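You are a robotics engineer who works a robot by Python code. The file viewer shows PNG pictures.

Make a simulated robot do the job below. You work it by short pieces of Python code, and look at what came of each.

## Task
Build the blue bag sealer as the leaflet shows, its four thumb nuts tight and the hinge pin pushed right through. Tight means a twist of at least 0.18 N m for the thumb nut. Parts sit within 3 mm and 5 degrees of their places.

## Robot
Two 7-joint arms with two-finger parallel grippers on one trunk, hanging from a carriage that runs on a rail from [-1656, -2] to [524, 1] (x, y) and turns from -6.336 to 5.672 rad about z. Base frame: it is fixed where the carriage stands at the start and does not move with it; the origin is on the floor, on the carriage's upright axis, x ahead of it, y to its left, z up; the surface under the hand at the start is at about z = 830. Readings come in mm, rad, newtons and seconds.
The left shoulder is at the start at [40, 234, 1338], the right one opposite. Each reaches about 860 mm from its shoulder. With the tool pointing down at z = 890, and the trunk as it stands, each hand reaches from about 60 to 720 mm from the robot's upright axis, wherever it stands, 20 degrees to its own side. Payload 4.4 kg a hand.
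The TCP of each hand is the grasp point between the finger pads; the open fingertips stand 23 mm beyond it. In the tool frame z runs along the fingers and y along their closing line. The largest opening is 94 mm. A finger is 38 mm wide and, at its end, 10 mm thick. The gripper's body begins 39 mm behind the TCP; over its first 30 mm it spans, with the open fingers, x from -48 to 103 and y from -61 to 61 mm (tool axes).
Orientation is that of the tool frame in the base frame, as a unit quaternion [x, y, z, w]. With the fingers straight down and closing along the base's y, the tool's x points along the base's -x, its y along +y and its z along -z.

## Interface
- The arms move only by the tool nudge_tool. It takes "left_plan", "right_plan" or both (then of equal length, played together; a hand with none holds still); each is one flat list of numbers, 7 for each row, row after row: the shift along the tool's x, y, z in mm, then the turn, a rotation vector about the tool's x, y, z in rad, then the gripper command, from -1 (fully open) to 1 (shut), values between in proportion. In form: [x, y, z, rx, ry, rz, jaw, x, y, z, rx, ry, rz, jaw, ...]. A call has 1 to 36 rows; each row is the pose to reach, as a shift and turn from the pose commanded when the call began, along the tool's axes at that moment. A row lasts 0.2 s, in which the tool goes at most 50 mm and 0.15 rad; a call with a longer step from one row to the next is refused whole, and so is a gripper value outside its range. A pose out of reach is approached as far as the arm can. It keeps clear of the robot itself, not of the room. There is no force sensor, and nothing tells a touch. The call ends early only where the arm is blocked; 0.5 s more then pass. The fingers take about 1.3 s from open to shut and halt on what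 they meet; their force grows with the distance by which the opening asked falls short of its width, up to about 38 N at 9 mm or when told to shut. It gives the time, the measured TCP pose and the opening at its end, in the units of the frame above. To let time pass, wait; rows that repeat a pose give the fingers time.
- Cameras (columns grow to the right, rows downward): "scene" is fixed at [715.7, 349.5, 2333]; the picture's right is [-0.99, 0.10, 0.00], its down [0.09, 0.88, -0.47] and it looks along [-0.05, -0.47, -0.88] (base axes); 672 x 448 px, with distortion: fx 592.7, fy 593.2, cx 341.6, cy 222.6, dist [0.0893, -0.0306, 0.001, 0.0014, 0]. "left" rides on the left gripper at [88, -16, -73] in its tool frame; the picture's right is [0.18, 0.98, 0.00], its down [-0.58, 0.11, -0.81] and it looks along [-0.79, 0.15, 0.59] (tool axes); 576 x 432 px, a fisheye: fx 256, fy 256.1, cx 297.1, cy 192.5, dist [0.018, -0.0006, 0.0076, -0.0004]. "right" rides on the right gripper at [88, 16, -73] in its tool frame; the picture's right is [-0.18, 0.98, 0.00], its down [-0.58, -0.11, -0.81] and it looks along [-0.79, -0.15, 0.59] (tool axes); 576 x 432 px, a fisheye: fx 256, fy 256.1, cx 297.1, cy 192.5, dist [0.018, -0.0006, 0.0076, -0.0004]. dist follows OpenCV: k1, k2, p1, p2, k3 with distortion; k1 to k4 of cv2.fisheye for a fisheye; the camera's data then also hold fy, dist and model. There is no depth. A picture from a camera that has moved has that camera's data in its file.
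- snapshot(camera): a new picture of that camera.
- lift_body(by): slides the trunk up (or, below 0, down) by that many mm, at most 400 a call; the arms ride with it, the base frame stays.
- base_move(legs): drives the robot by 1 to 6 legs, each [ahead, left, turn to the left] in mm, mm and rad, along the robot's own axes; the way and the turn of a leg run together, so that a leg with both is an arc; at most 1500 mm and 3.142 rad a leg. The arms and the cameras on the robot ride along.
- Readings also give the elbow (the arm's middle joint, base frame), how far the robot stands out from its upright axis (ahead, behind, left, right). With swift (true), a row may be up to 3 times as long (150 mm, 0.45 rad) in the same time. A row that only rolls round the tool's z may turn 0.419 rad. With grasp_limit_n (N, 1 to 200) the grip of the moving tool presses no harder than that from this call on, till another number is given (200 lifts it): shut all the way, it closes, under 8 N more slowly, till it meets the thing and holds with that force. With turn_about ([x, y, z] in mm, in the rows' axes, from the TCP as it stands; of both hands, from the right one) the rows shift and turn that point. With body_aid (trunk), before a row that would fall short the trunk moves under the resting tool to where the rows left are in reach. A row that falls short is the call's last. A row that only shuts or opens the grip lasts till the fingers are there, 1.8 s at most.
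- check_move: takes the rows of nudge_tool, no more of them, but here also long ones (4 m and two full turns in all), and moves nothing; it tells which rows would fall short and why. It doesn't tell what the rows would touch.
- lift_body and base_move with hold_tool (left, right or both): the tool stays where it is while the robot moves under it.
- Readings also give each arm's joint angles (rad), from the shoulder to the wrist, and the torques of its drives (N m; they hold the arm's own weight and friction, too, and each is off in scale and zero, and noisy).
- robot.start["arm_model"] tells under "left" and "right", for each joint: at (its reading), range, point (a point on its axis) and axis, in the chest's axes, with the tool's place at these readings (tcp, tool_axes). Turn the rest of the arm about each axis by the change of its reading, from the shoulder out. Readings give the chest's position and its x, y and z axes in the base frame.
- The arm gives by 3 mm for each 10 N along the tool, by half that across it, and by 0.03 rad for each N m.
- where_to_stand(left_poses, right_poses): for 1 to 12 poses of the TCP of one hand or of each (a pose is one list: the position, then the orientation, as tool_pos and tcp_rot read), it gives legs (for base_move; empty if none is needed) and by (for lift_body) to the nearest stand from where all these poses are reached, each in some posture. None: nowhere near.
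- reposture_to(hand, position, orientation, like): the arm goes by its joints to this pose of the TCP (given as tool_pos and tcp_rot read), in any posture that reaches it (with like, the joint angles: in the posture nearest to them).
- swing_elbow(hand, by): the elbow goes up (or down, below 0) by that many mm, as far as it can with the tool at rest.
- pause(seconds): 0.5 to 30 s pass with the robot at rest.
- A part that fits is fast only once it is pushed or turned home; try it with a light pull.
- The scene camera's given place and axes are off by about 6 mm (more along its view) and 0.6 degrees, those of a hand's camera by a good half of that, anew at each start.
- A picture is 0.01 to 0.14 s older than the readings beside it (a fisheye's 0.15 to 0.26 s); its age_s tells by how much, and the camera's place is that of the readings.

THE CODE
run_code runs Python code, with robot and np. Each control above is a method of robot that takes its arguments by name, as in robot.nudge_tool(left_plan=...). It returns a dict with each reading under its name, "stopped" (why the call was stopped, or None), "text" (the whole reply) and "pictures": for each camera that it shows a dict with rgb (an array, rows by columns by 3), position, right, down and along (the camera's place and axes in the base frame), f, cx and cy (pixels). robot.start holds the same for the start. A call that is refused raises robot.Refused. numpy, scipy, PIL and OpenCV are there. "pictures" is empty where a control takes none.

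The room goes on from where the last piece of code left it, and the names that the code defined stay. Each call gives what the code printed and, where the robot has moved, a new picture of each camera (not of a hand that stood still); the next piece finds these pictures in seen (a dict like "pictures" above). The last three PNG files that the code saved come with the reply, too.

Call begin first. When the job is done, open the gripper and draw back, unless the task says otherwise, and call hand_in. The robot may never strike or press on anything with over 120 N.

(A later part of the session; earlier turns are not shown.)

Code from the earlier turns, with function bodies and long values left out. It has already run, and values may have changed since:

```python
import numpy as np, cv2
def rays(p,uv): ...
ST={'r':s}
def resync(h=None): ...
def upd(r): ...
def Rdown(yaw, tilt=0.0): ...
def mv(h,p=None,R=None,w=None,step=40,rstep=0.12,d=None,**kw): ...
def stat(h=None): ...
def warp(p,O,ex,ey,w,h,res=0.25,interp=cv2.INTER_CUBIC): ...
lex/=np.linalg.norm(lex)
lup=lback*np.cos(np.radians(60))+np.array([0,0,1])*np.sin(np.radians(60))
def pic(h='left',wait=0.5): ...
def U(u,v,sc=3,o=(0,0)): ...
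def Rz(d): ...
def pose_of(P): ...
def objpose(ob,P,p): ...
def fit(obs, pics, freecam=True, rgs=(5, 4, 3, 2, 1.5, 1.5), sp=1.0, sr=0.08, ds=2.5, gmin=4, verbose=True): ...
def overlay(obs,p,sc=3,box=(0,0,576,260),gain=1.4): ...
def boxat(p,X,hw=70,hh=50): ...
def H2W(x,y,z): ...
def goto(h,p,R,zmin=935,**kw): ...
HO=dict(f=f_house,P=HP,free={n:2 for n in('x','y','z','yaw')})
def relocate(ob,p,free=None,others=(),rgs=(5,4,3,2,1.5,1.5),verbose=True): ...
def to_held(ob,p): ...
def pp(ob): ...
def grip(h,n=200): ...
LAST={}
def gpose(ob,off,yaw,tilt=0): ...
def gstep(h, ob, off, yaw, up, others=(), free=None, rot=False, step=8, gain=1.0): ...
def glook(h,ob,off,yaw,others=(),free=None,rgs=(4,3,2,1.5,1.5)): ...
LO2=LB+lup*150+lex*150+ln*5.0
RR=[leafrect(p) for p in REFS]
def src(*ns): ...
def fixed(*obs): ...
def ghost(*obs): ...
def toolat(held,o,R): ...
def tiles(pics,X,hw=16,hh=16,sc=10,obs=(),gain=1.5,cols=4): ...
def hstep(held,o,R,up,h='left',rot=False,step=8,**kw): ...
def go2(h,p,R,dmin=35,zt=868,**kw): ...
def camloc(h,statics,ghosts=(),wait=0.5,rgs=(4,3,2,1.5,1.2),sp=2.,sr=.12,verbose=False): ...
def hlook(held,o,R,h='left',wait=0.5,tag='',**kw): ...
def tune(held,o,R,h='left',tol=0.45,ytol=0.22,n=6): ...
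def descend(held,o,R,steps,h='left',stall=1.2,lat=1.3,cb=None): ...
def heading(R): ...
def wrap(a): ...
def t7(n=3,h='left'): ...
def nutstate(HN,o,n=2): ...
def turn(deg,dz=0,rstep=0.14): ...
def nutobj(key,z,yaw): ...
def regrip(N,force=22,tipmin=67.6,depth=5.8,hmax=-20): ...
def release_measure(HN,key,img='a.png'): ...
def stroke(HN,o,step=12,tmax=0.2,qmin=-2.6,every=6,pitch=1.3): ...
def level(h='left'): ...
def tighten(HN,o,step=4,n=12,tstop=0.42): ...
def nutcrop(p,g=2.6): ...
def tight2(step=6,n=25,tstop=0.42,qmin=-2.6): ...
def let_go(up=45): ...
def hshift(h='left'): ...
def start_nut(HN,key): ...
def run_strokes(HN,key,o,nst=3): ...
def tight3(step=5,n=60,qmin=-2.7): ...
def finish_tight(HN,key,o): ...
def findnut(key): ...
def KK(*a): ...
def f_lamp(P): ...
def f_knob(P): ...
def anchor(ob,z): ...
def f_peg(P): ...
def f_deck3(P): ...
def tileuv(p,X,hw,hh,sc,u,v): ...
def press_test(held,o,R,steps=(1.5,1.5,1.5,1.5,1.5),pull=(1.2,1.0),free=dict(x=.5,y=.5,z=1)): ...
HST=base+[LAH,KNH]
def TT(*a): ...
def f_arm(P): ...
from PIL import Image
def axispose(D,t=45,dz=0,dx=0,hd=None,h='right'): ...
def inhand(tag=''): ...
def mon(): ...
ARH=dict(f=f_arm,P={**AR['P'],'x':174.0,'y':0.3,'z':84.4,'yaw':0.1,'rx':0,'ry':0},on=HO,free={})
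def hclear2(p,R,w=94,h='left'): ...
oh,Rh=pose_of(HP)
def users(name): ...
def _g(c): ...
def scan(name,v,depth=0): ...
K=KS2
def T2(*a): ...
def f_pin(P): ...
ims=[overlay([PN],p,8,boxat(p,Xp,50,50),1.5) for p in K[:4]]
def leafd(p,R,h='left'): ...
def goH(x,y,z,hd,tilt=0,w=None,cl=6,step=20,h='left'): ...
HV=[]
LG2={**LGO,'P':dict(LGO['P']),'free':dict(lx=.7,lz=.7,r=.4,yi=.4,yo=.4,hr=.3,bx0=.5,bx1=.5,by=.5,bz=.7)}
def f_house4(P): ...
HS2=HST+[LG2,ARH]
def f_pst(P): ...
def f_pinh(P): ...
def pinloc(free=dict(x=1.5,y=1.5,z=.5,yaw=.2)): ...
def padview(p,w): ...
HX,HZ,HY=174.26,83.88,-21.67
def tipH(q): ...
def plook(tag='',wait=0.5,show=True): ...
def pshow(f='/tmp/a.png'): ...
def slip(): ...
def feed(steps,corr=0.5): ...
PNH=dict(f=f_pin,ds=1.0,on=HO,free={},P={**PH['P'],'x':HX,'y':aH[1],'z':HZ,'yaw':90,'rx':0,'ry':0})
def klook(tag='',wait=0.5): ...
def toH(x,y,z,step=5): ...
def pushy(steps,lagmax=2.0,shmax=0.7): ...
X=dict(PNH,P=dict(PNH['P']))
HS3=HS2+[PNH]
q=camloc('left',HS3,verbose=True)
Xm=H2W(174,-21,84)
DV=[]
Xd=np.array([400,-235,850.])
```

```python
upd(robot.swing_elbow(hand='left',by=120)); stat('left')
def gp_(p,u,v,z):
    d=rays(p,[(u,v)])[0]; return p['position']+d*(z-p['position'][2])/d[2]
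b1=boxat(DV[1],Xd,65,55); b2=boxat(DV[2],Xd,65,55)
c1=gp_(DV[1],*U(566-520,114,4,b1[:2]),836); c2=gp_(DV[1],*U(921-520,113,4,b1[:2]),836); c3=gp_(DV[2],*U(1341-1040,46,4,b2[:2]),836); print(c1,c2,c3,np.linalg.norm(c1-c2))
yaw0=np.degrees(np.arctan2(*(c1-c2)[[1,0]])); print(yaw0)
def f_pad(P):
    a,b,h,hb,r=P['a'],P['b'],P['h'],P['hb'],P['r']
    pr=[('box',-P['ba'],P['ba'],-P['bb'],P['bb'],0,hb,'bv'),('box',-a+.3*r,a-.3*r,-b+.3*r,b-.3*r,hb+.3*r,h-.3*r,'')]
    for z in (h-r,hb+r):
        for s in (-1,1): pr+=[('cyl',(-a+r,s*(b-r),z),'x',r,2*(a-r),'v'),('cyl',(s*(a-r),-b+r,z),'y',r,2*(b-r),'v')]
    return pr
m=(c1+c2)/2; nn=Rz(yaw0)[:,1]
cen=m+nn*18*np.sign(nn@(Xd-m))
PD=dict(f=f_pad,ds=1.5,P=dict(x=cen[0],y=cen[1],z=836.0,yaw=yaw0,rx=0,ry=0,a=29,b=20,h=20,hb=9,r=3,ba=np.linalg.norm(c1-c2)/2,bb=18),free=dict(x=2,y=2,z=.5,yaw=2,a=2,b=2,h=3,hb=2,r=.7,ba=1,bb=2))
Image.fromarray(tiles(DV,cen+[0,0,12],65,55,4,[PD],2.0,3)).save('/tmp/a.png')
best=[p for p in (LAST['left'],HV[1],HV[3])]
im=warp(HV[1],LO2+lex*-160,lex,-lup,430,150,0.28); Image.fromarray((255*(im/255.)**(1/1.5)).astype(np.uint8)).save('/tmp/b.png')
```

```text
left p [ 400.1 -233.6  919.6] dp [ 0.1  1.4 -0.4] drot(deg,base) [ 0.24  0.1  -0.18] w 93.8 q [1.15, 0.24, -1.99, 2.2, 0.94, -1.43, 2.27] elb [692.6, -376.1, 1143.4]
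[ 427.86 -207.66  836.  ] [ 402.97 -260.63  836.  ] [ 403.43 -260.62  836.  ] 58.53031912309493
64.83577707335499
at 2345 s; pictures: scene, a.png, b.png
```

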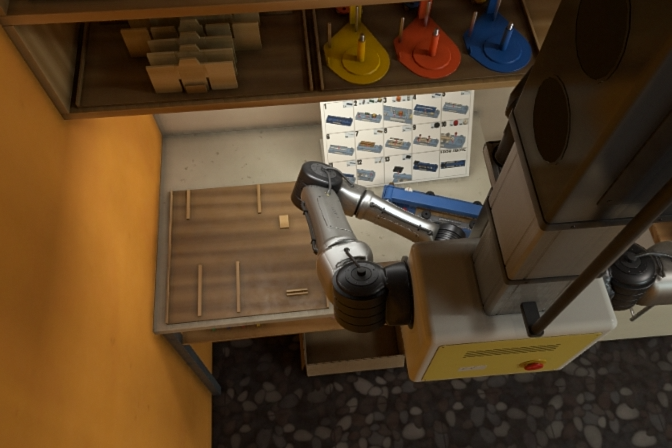

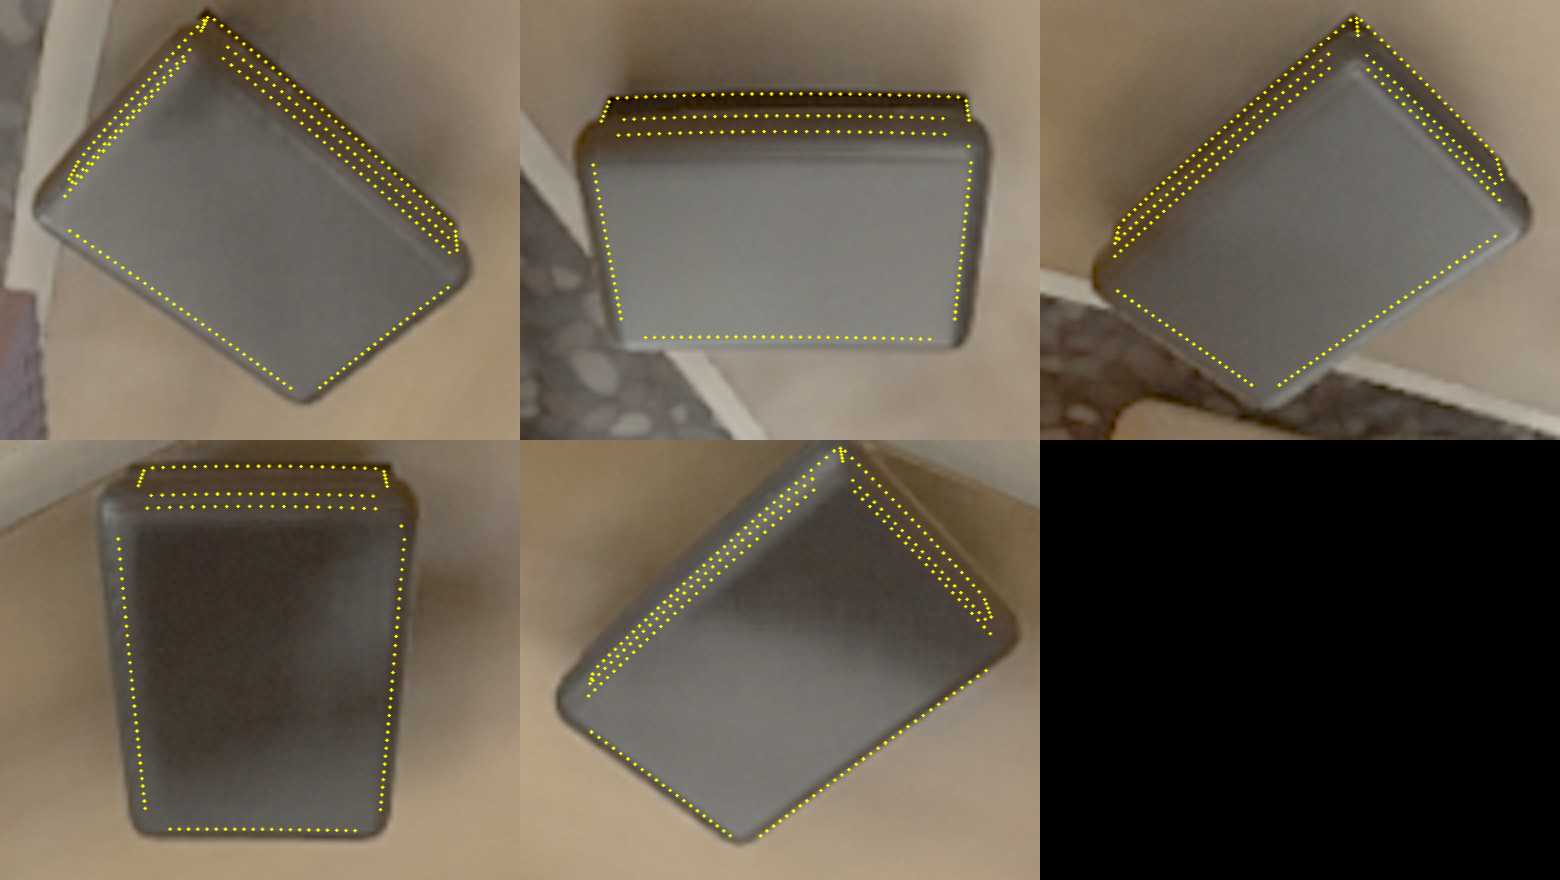

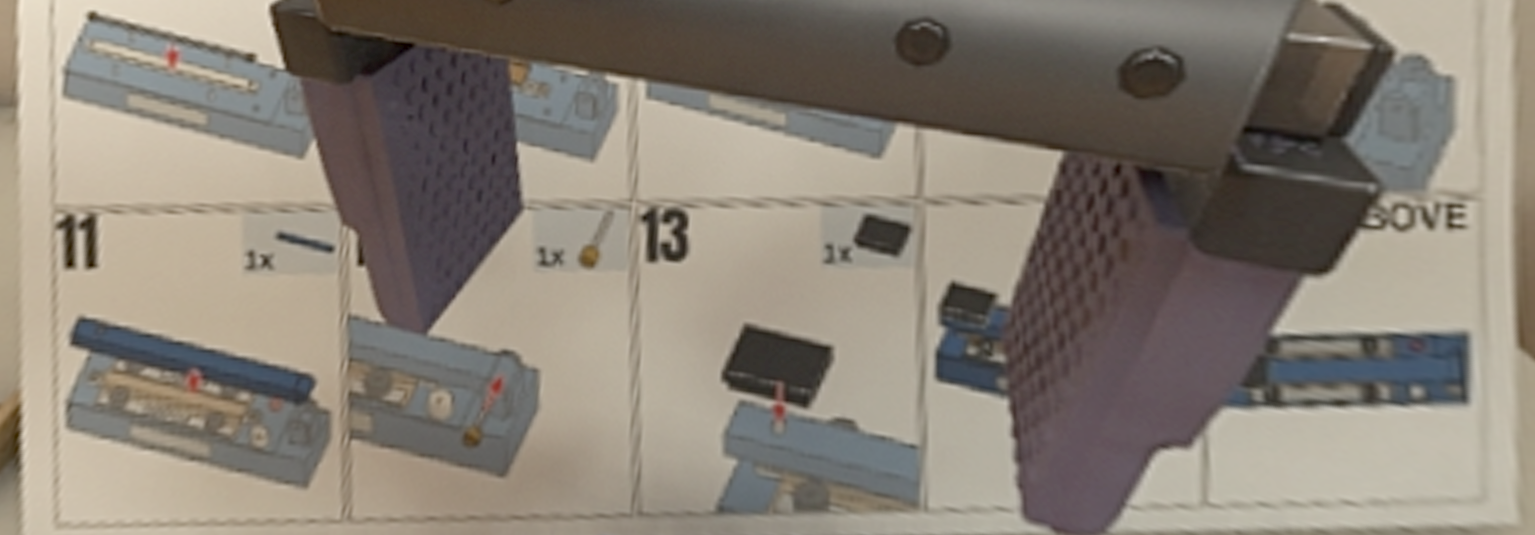

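```python
def f_pad(P):
    a,b,h,hb,r=P['a'],P['b'],P['h'],P['hb'],P['r']
    pr=[('box',-P['ba'],P['ba'],-P['bb'],P['bb'],0,hb,'bv'),('box',-a,a,-b+r,b-r,hb+r,h-r,''),('box',-a+r,a-r,-b,b,hb+r,h-r,''),('box',-a+r,a-r,-b+r,b-r,hb,h,'')]
    for s in (-1,1): pr+=[('cyl',(-a+r,s*(b-r),h-r),'x',r,2*(a-r),'v'),('cyl',(s*(a-r),-b+r,h-r),'y',r,2*(b-r),'v')]
    for s in (-1,1):
        for t in (-1,1): pr+=[('cyl',(s*(a-r),t*(b-r),hb+r),'z',r,h-hb-2*r,'v')]
    return pr
PD['f']=f_pad; PD['P'].update(a=31.5,b=22,h=22,hb=9,r=3,bb=19.5); PD['P']['x']-=1.2; PD['P']['y']+=0.6
PD['free']=dict(x=2,y=2,z=.5,yaw=2,a=2,b=2,h=3,r=.5,ba=1,bb=2)
DVf=fit([PD],DV,freecam=True,rgs=(6,5,4,3,2,1.5,1.2),sp=.8,sr=.08)
Image.fromarray(tiles(DVf,cen+[0,0,12],65,55,4,[PD],2.0,3)).save('/tmp/a.png')
```

```text
fit n=737 med=0.11 x=398.15(0.39) y=-225.52(0.37) z=835.86(0.43) yaw=64.90(0.08) a=32.39(0.11) b=22.47(0.09) h=20.14(0.26) r=3.82(0.30) ba=29.92(0.13) bb=19.86(0.11)
at 2345 s; pictures: a.png
```

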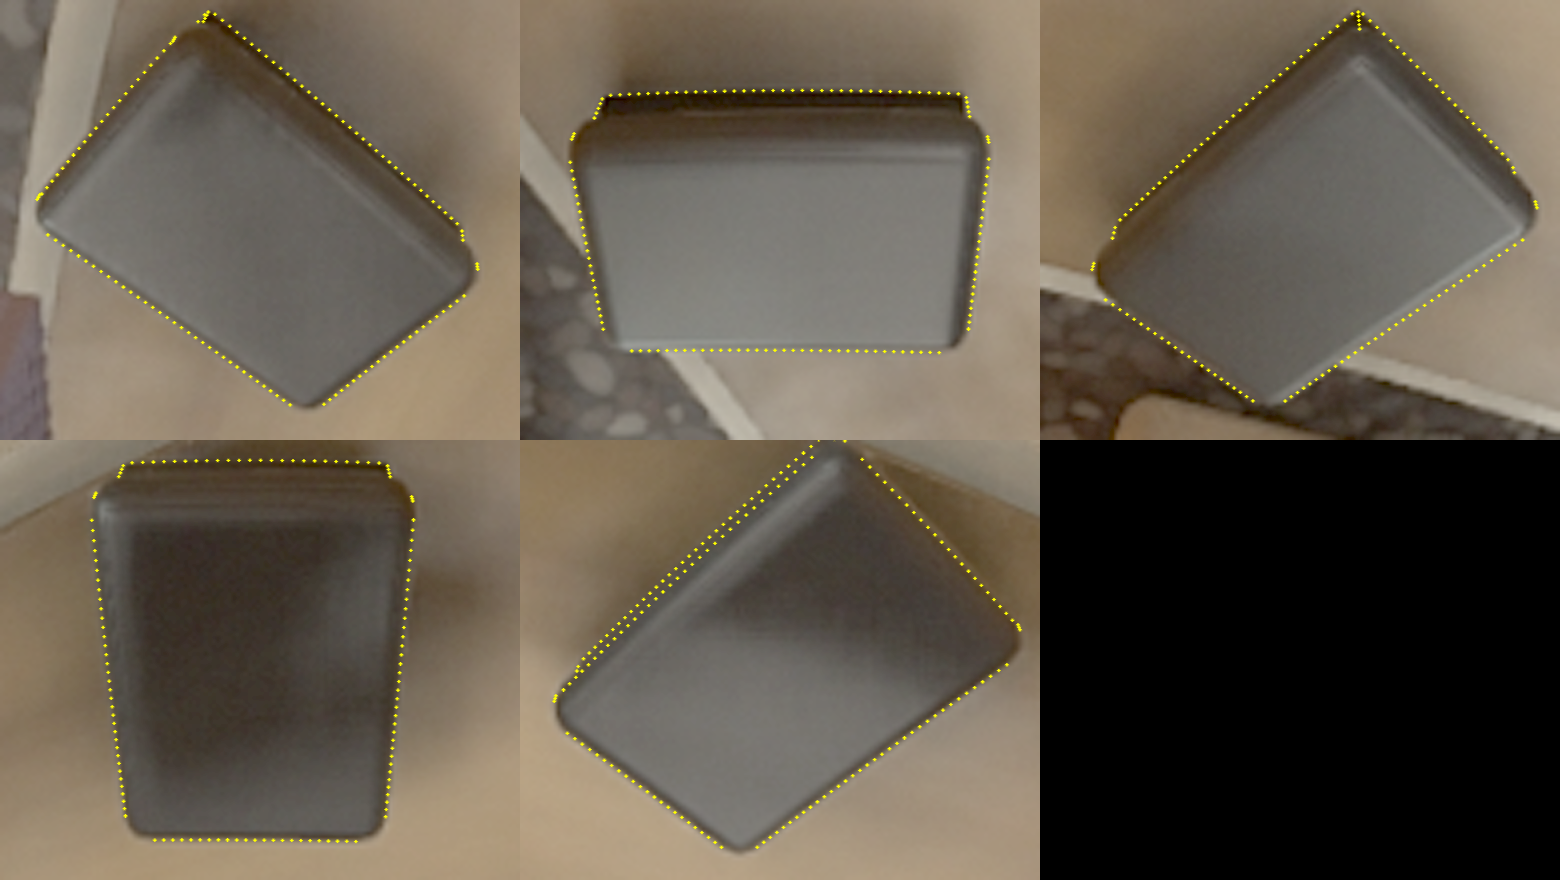

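```python
PD['free']={}
assert goto('left',(360,-300,1000),Rdown(-140),zmin=890)
GV=[]
for v in ((-100,10,160,-135,0),(-100,0,145,-180,0),(-90,0,145,-225,0),(-40,0,150,-180,0)):
    goH(*v); 
    if not GV: resync('left')
    GV.append(pic('left',0.8))
stat('left')
ARH['free']=dict(y=.5,yaw=.7,ry=.2,z=.3,px=1,pr=.3,ph=1,L=1); ARH['ds']=1.2
GVf=fit(fixed(*(HST+[LG2,PNH]))+[ARH],GV+[LAST['left']],freecam=True,rgs=(5,4,3,2,1.5,1.2),sp=1.5,sr=.12); ARH['free']={}
o_,R_=pose_of(ARH['P']); PEG=o_+R_@np.array([-ARH['P']['px'],0,ARH['P']['ht']]); print('peg base H',PEG,pp(ARH))
Image.fromarray(tiles(GVf[:4],H2W(*PEG),45,45,8,[ARH]+HST,1.6,2)).save('/tmp/a.png')
```

```text
left p [ 285.7 -407.1  983.6] dp [ 2.8  -0.39 -0.32] drot(deg,base) [-0.13 -0.09 -0.17] w 93.8 q [1.47, -0.02, -1.92, 1.63, 1.44, -1.23, -0.21] elb [590.1, -412.2, 1261.7]
fit n=3538 med=0.32 y=0.56(0.05) yaw=0.25(0.02) ry=0.12(0.05) z=84.13(0.16) px=273.07(0.16) pr=4.75(0.05) ph=8.32(0.17) L=307.17(0.15)
peg base H [-99.35  -0.64  94.39] {'x': 173.7, 'y': 0.56, 'z': 84.13, 'yaw': 0.25, 'rx': 0.0, 'ry': 0.12}
at 2358 s; pictures: scene, left, a.png
```

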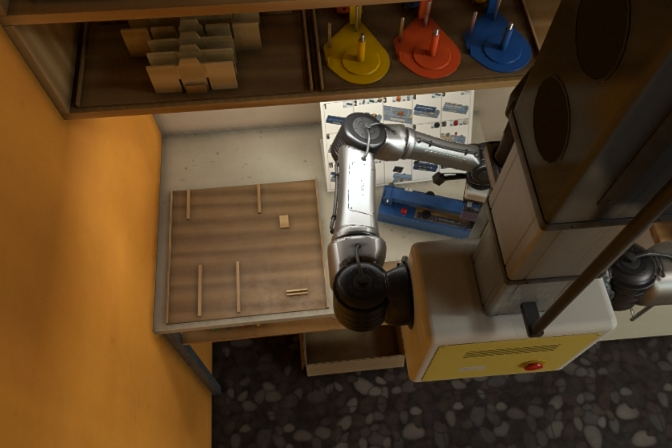

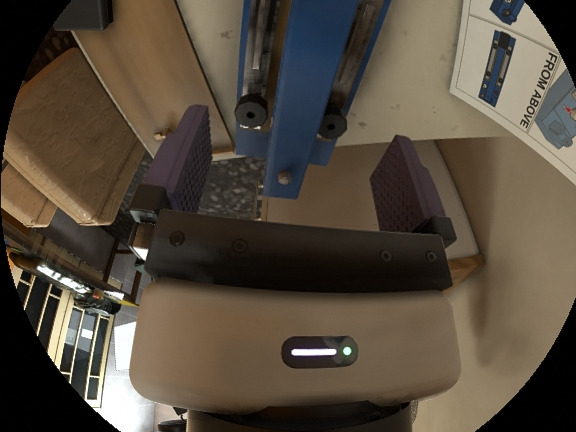

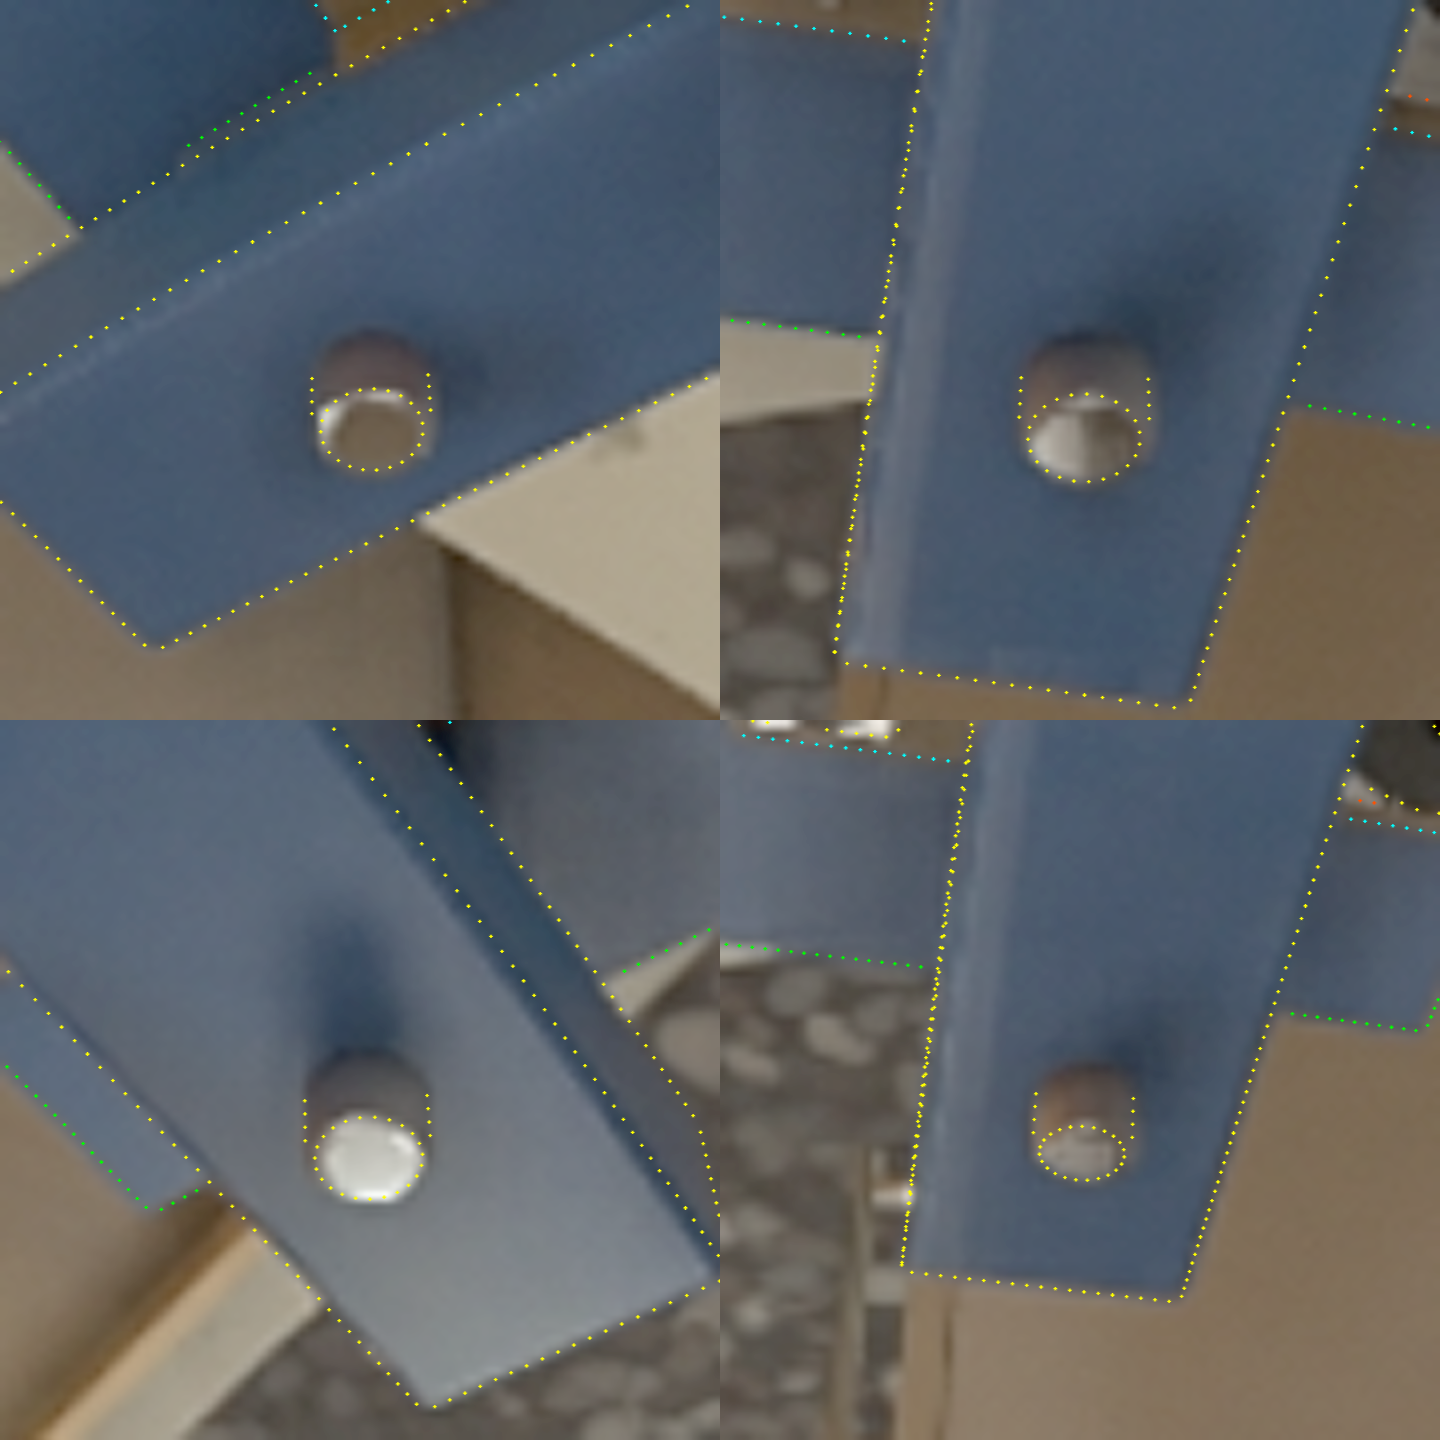

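```python
assert goto('left',(380,-290,985),Rdown(-140),zmin=890)
GP,GR=gpose(PD,(0,0,27.5),-180); print(GP,heading(GR))
go2('left',GP+[0,0,45],GR,zt=870); resync('left'); mv('left',w=60)
fr=dict(x=3,y=3,z=1.0,yaw=1)
e=glook('left',PD,(0,0,27.5),-180,free=fr)
e=gstep('left',PD,(0,0,27.5),-180,22,free=fr,rot=True)
Image.fromarray(overlay([PD],LAST['left'],5,(190,20,420,220),2.0)).save('/tmp/a.png'); stat('left')
```

```text
[ 398.15 -225.52  863.36] -115.10318814525756
min dist 220
tool err (x,y,up) [ 1.61 -2.45 47.09] rot [-0.07  0.01 -0.02] obj [397.35, -225.14, 834.96, 64.88, 0.0, 0.0] m-c [-1.44  0.28 -0.36]
tool err (x,y,up) [ 0.47 -0.14 21.51] rot [-0.07  0.02 -0.16] obj [397.81, -225.92, 835.34, 65.08, 0.0, 0.0] m-c [-0.66 -0.14 -0.46]
left p [ 397.9 -225.   883.8] dp [-0.9   0.42 -1.01] drot(deg,base) [-0.07  0.01 -0.02] w 59.7 q [1.13, 0.2, -2.08, 2.14, 0.87, -1.36, 1.7] elb [677.3, -374.7, 1134.4]
at 2366 s; pictures: scene, left, a.png
```

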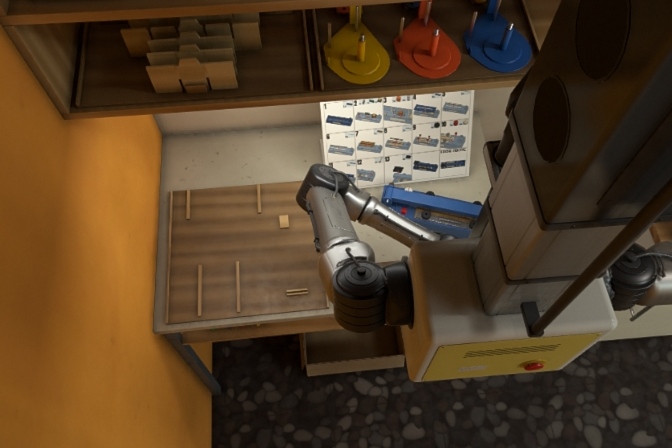

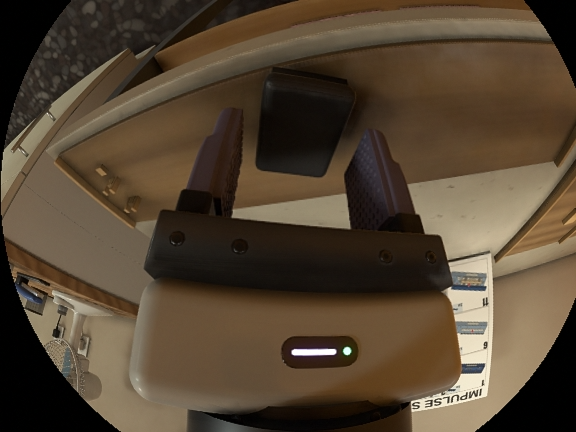

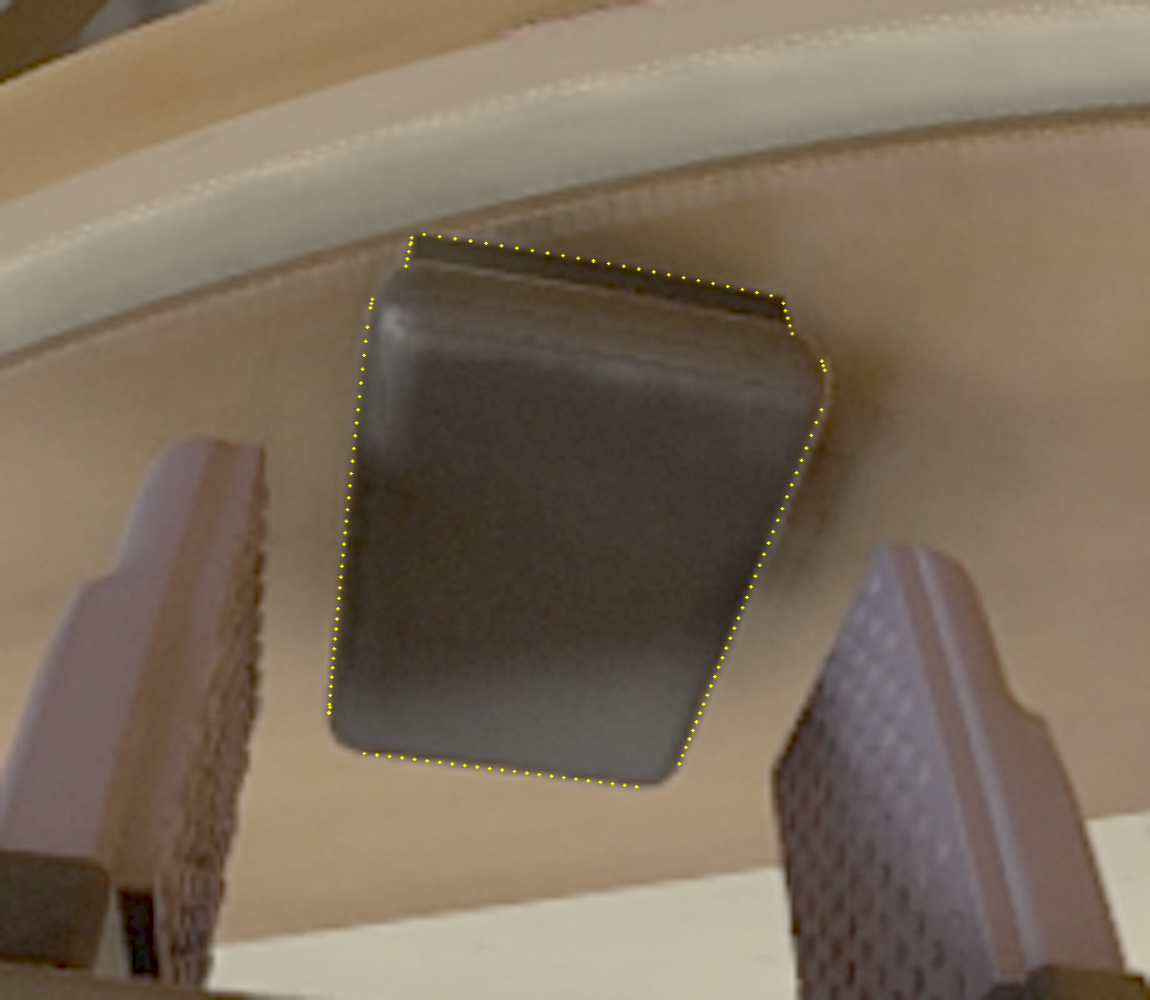

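```python
e=gstep('left',PD,(0,0,27.5),-180,0,free=fr,step=5)
PDh=to_held(PD,LAST['left']); print(pp(PDh))
grip('left',20); grip('left',200)
mv('left',d=[0,0,10],step=4); p=pic('left'); print(ST['r']['left_width'])
PDh['P'].update(y=0.1,yaw=PDh['P']['yaw'])
relocate(PDh,p,dict(x=.7,y=.7,z=.5,yaw=.5,ry=.3,rx=.3),rgs=(3,2,1.5,1.2)); print(pp(PDh))
Image.fromarray(overlay([PDh],p,5,(190,20,420,220),2.0)).save('/tmp/a.png')
```

```text
tool err (x,y,up) [-0.17  0.5   0.2 ] rot [-0.03  0.05 -0.01] obj [398.84, -224.89, 835.1, 64.91, 0.0, 0.0] m-c [-0.16  0.95 -0.51]
{'x': 0.2, 'y': -0.52, 'z': -27.7, 'yaw': 0.01, 'rx': -0.04, 'ry': -0.04}
width 44.8
width 44.9
44.9
fit n=73 med=0.14 x=-0.20(0.18) y=0.00(0.12) z=-27.90(0.20) yaw=0.17(0.21) ry=-0.15(0.23) rx=0.05(0.25)
{'x': -0.2, 'y': 0.0, 'z': -27.9, 'yaw': 0.17, 'rx': 0.05, 'ry': -0.15}
at 2372 s; pictures: scene, left, a.png
```

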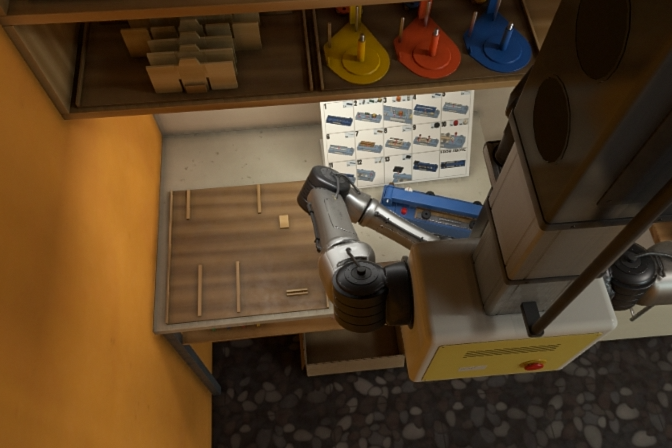

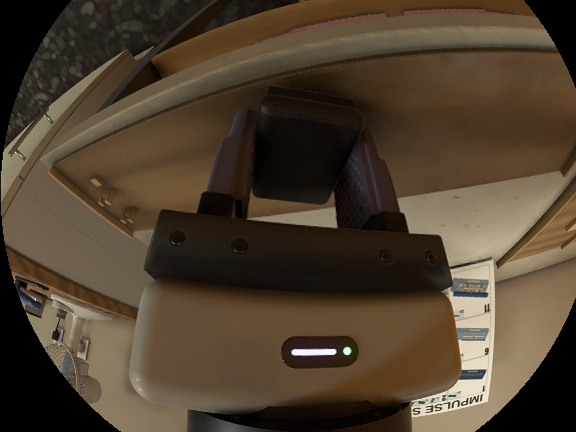

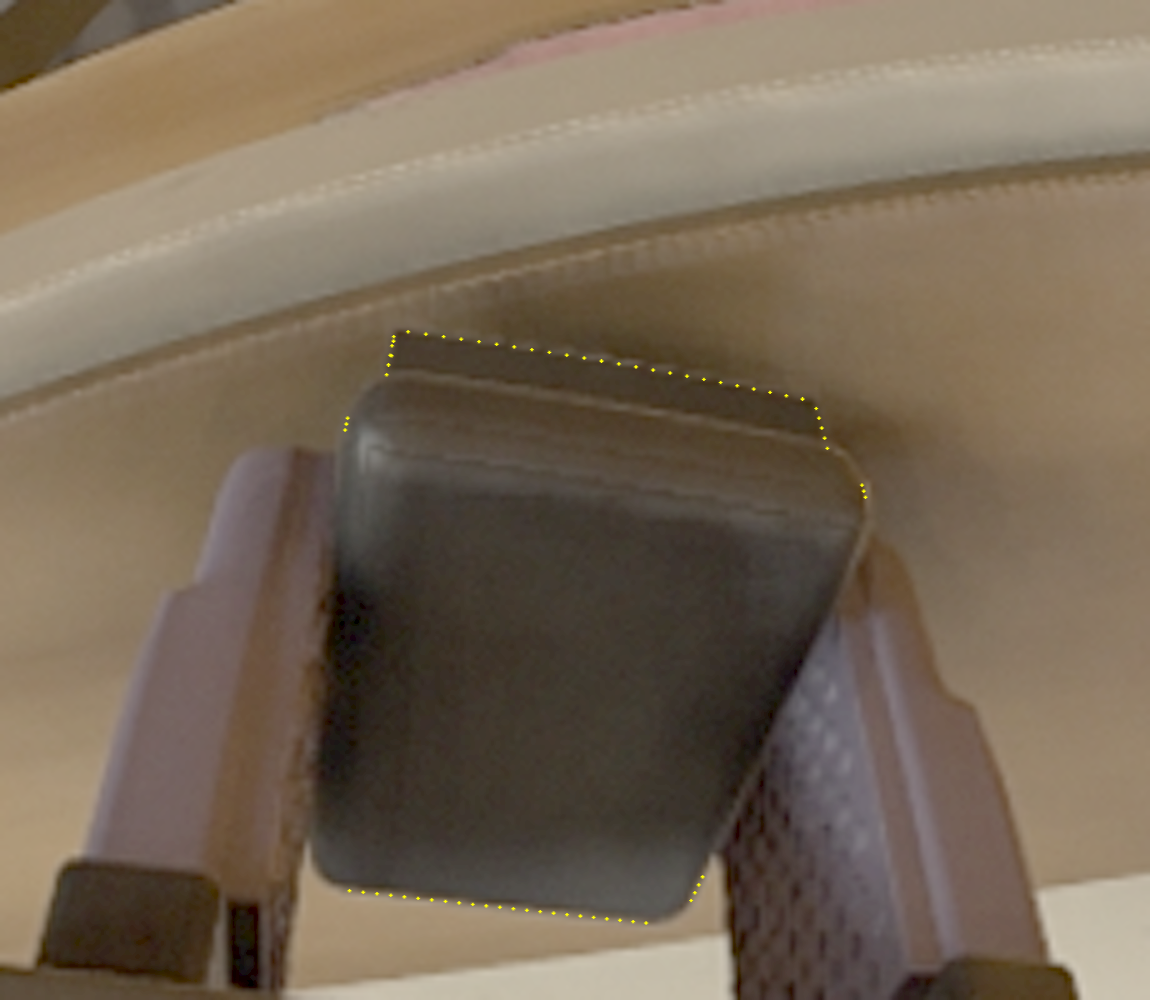

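```python
PDh['P'].update(x=-0.05,y=0.0,z=-27.8,yaw=0.1,rx=0,ry=-0.05)
HST0=list(HST); HST[:]=HST0+[LG2,ARH,PNH]
DO=H2W(-99.35,-0.8,94.39); DR=Rh@Rz(0.1)
Pp,Rp=toolat(PDh,DO,DR); print(Pp,heading(Rp))
r=mv('left',d=[0,0,60],step=15); assert not r['stopped']
assert goto('left',(370,-300,1000),Rdown(-150),zmin=890)
assert goto('left',Pp+[0,0,40],Rp); resync('left')
e,rr=hlook(PDh,DO,DR,verbose=True)
e,rr=hstep(PDh,DO,DR,18,rot=True)
Image.fromarray(overlay(HST+[PDh],LAST['left'],4,(170,0,450,220),1.7)).save('/tmp/a.png')
```

```text
[ 226.65 -388.    956.11] 160.8299999619229
fit n=240 med=0.20 
 pos [-1.01 -2.45 38.28] rot [ 0.04 -0.25  0.39] y at -/+ end [-2.45 -2.45] vis-cmd [-0.33 -2.06  0.49] w 44.9
to18 pos [ 0.63  0.24 19.17] rot [ 0.11  0.22 -0.15] y at -/+ end [0.24 0.24] vis-cmd [ 0.42 -2.12  1.66] w 44.9
at 2379 s; pictures: scene, left, a.png
```

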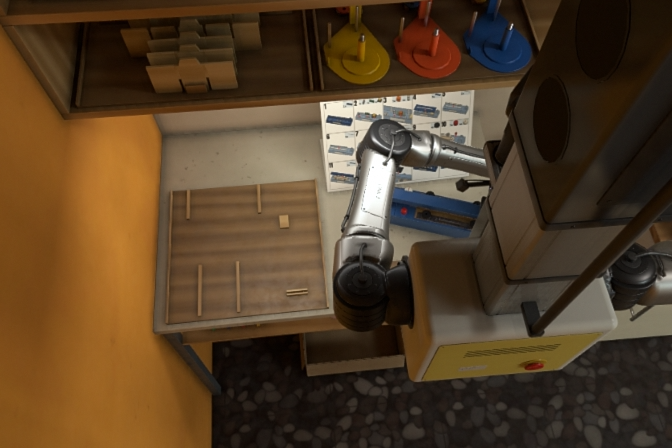

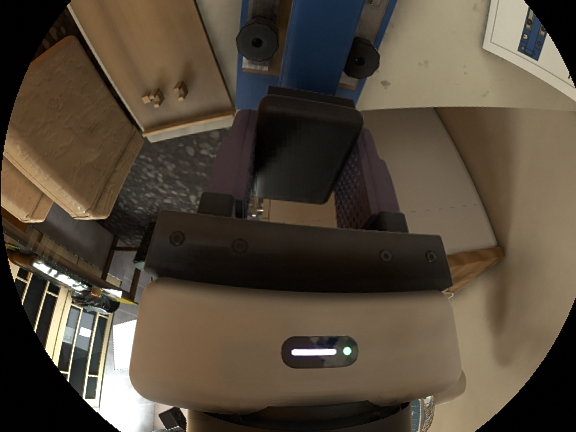

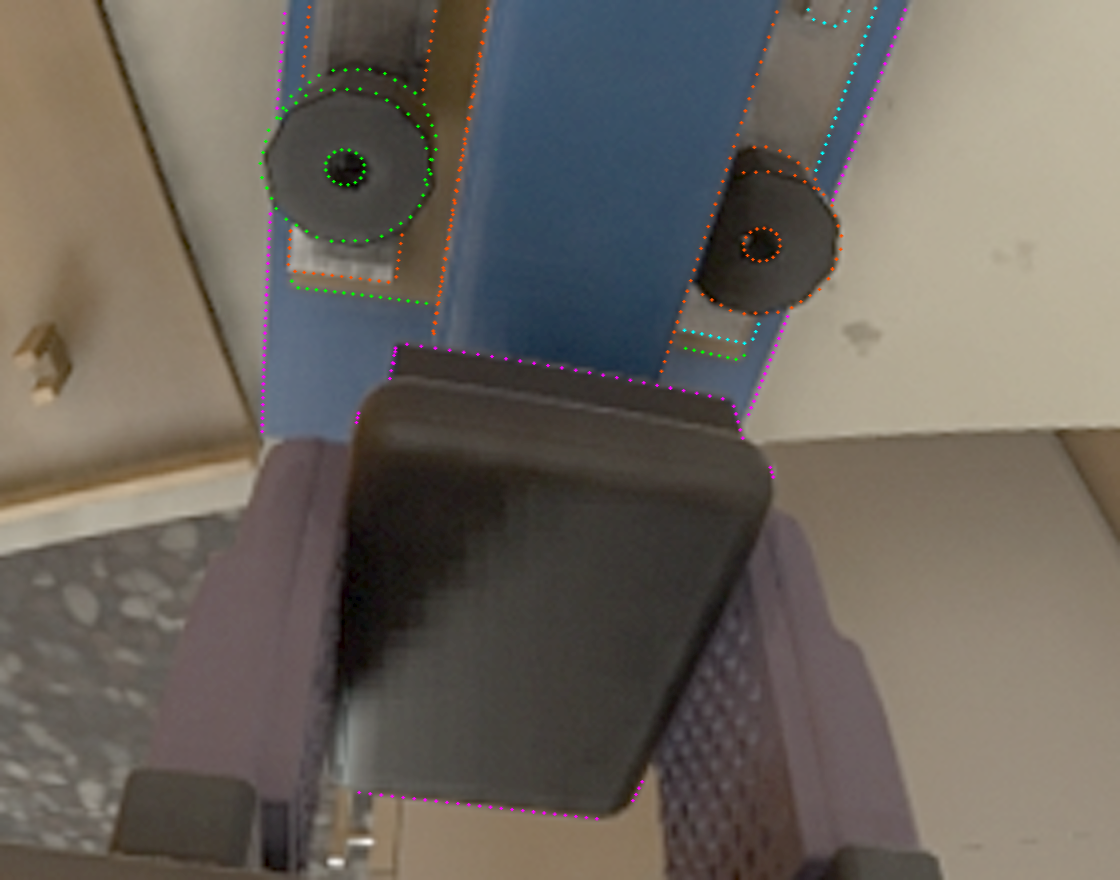

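```python
nuts=[o for o in HST if o['f'].__name__=='f_nut' and o['P']['x']<0]
NN=[{**o,'P':dict(o['P']),'use':True,'free':dict(x=.5,y=.5,z=.5)} for o in nuts]
rest=[o for o in HST if not any(o is n for n in nuts)]
fit(ghost(*rest)+NN,GVf[:4],freecam=False,rgs=(2,1.5,1.2))
for o in NN: o['free']={}
HST[:]=rest+NN
q=fit(fixed(*HST),[GV[1]],freecam=True,rgs=(4,3,2,1.5,1.2),sp=2.,sr=.12)[0]; print('check view',Rh.T@(q['position']-GVf[1]['position']))
e,rr=hlook(PDh,DO,DR)
e,rr=hstep(PDh,DO,DR,10.5,step=4)
e,rr=tune(PDh,DO,DR,tol=0.35,ytol=0.5)
```

```text
fit n=684 med=0.39 x=-64.64(0.06) y=31.08(0.04) z=56.82(0.11) x=-64.82(0.08) y=-30.56(0.07) z=56.30(0.15)
fit n=647 med=0.30 
check view [ 0.36 -0.1   0.26]
 pos [ 0.55  0.24 19.27] rot [ 0.13  0.22 -0.14] y at -/+ end [0.24 0.24] vis-cmd [ 0.35 -2.1   1.77] w 44.9
to10.5 pos [-1.03  0.1   9.29] rot [ 0.07  0.2  -0.18] y at -/+ end [0.1 0.1] vis-cmd [-0.51 -1.73  0.56] w 44.9
 pos [-1.03  0.1   9.29] rot [ 0.07  0.2  -0.18] y at -/+ end [0.1 0.1] vis-cmd [-0.51 -1.73  0.56] w 44.9
t pos [ 0.28 -0.64  9.36] rot [ 0.06  0.21 -0.23] y at -/+ end [-0.64 -0.64] vis-cmd [-0.16 -2.56  0.63] w 44.9
t pos [ 0.21 -0.59  9.33] rot [ 0.06  0.21 -0.24] y at -/+ end [-0.59 -0.59] vis-cmd [-0.18 -2.97  0.59] w 44.9
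t pos [-0.02  0.27 10.24] rot [ 0.1   0.23 -0.18] y at -/+ end [0.27 0.27] vis-cmd [-0.11 -2.54  1.51] w 44.9
at 2384 s; pictures: scene, left
```

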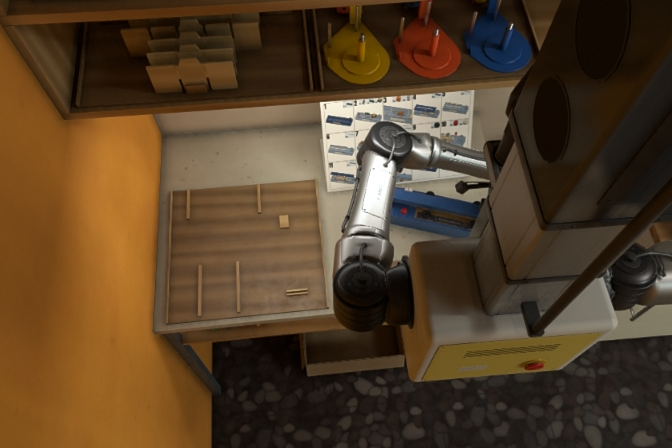

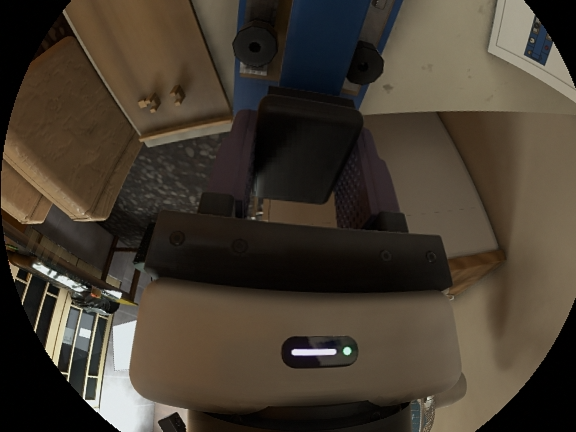

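```python
e,lag=descend(PDh,DO,DR,[1.5,1.5,1.5,1.5,1.5,1.5,1.5,1.2],stall=1.8,lat=1.5)
Image.fromarray(overlay(HST+[PDh],LAST['left'],4,(170,0,450,220),1.7)).save('/tmp/a.png')
```

```text
pos [-0.02  0.27 10.24] rot [ 0.1   0.23 -0.18] y at -/+ end [0.27 0.27] vis-cmd [-0.11 -2.54  1.51] w 44.9
d pos [-1.01  0.16  8.97] rot [ 0.05  0.22 -0.19] y at -/+ end [0.16 0.16] vis-cmd [-1.07 -2.3   1.74] w 44.9
d pos [-0.91  0.24  6.64] rot [ 0.08  0.25 -0.2 ] y at -/+ end [0.24 0.24] vis-cmd [-0.95 -2.28  0.91] w 44.9
d pos [-0.9  -0.64  4.53] rot [ 0.02  0.21 -0.2 ] y at -/+ end [-0.64 -0.64] vis-cmd [-1.24 -3.07  0.3 ] w 44.9
d pos [-0.67  0.29  3.91] rot [ 0.07  0.3  -0.23] y at -/+ end [0.29 0.29] vis-cmd [-0.68 -2.31  1.17] w 44.9
d pos [-0.58  0.26  2.2 ] rot [ 0.13  0.23 -0.21] y at -/+ end [0.26 0.26] vis-cmd [-0.64 -2.38  0.97] w 44.9
d pos [-0.56  0.39  1.07] rot [ 0.09  0.2  -0.26] y at -/+ end [0.39 0.39] vis-cmd [-0.59 -2.25  1.33] w 44.9
d pos [-0.59 -0.5   0.03] rot [ 0.1   0.14 -0.27] y at -/+ end [-0.5 -0.5] vis-cmd [-0.94 -3.07  1.79] w 44.9
d pos [-0.93 -0.14  0.11] rot [ 0.11  0.12 -0.27] y at -/+ end [-0.14 -0.14] vis-cmd [-1.15 -2.62  3.08] w 44.9
lag 1.57
at 2392 s; pictures: scene, left, a.png
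```

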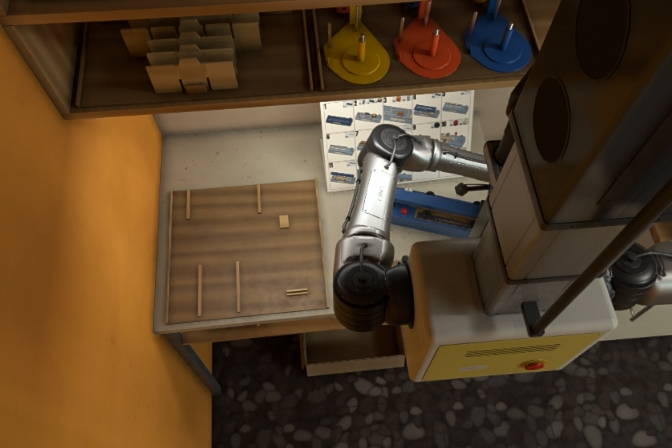

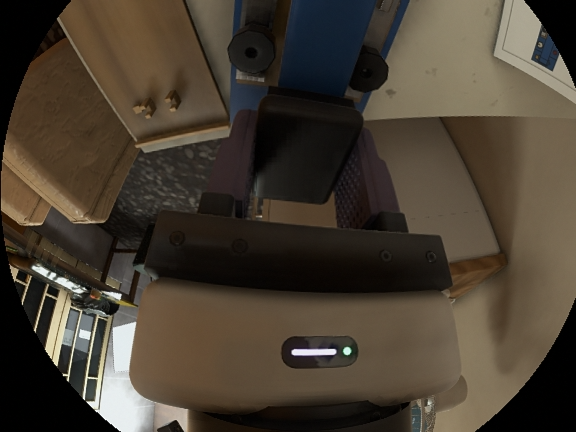

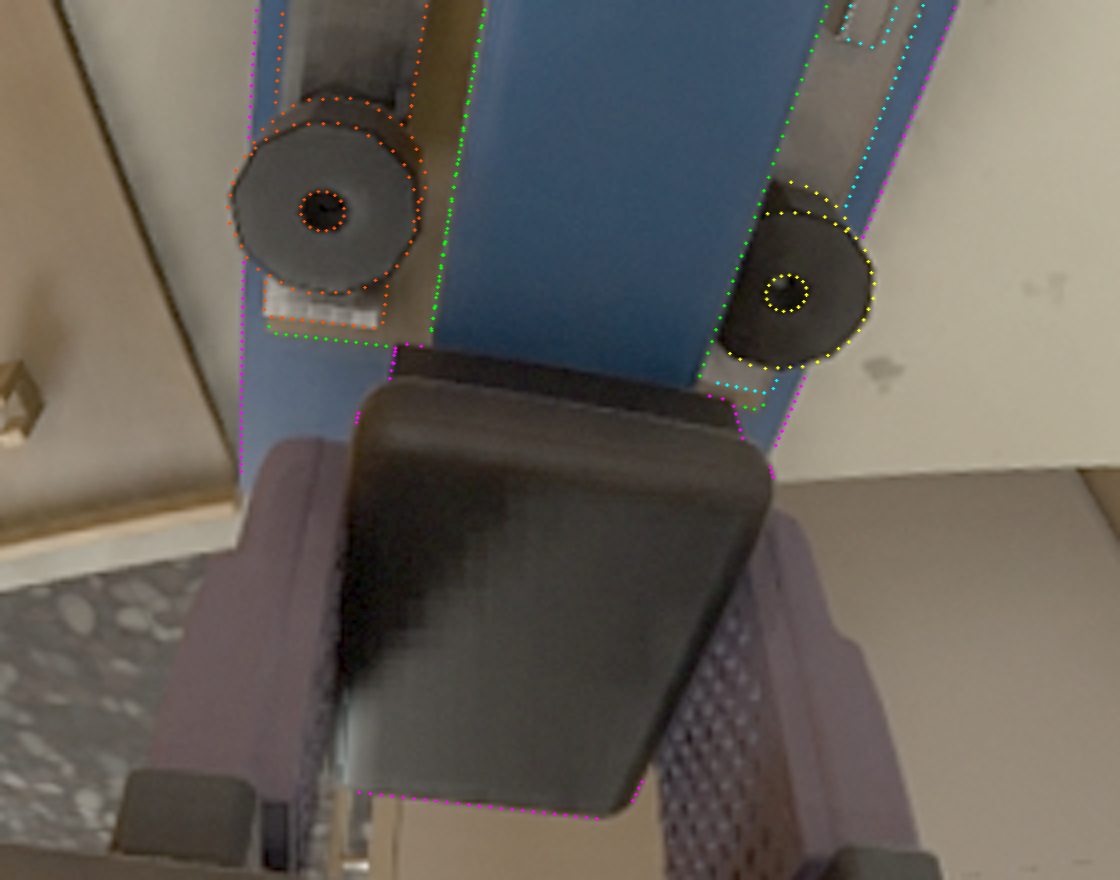

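```python
X=press_test(PDh,DO,DR,steps=(1.5,1.5,1.5))
mv('left',d=[0,0,5.3],step=2); hlook(PDh,DO,DR,tag='ease')
a,Ra=objpose(PDh,PDh['P'],LAST['left']); aH=Rh.T@(a-oh)
mv('left',w=60); upd(robot.pause(seconds=0.8)); mv('left',d=[0,0,25],step=5); mv('left',d=[0,0,10],w=94,step=5)
PDH=dict(f=f_pad,ds=1.5,on=HO,free={},P={**PD['P'],'x':aH[0],'y':aH[1],'z':94.4,'yaw':-0.2,'rx':0,'ry':0})
q=camloc('left',HST,[PDH],wait=1.0,verbose=True); relocate(PDH,q,dict(x=1,y=1,z=.5,yaw=1),others=HST,rgs=(3,2,1.5,1.2))
Image.fromarray(overlay(HST+[PDH],q,4,(170,0,450,220),1.7)).save('/tmp/a.png')
```

```text
press pos [-0.81 -0.27 -0.01] rot [ 0.09  0.11 -0.22] y at -/+ end [-0.27 -0.27] vis-cmd [-1.08 -2.78  4.46] w 44.9
      tq [19.39 -0.68  6.17  0.15 -0.26 -0.09 -0.11]
press pos [-0.78 -0.38 -0.05] rot [ 0.06  0.12 -0.17] y at -/+ end [-0.38 -0.38] vis-cmd [-1.09 -2.88  5.91] w 44.9
      tq [17.54 -0.66  4.13  0.7  -0.56  0.1  -0.05]
press pos [-0.78 -0.5   0.02] rot [ 0.01  0.12 -0.09] y at -/+ end [-0.5 -0.5] vis-cmd [-1.12 -2.96  7.49] w 44.9
      tq [16.7  -0.53  3.69 -0.08 -0.66  0.22 -0.09]
fit n=73 med=0.16 x=-0.02(0.12) y=-0.00(0.08) z=-27.78(0.15)
ease pos [-0.61 -0.3  -0.04] rot [ 0.    0.13 -0.21] y at -/+ end [-0.3 -0.3] vis-cmd [-0.88 -2.83  2.12] w 44.9
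fit n=378 med=0.33 
fit n=127 med=0.14 x=-99.72(0.17) y=-1.07(0.05) z=94.02(0.18) yaw=-0.11(0.13)
at 2401 s; pictures: scene, left, a.png
```

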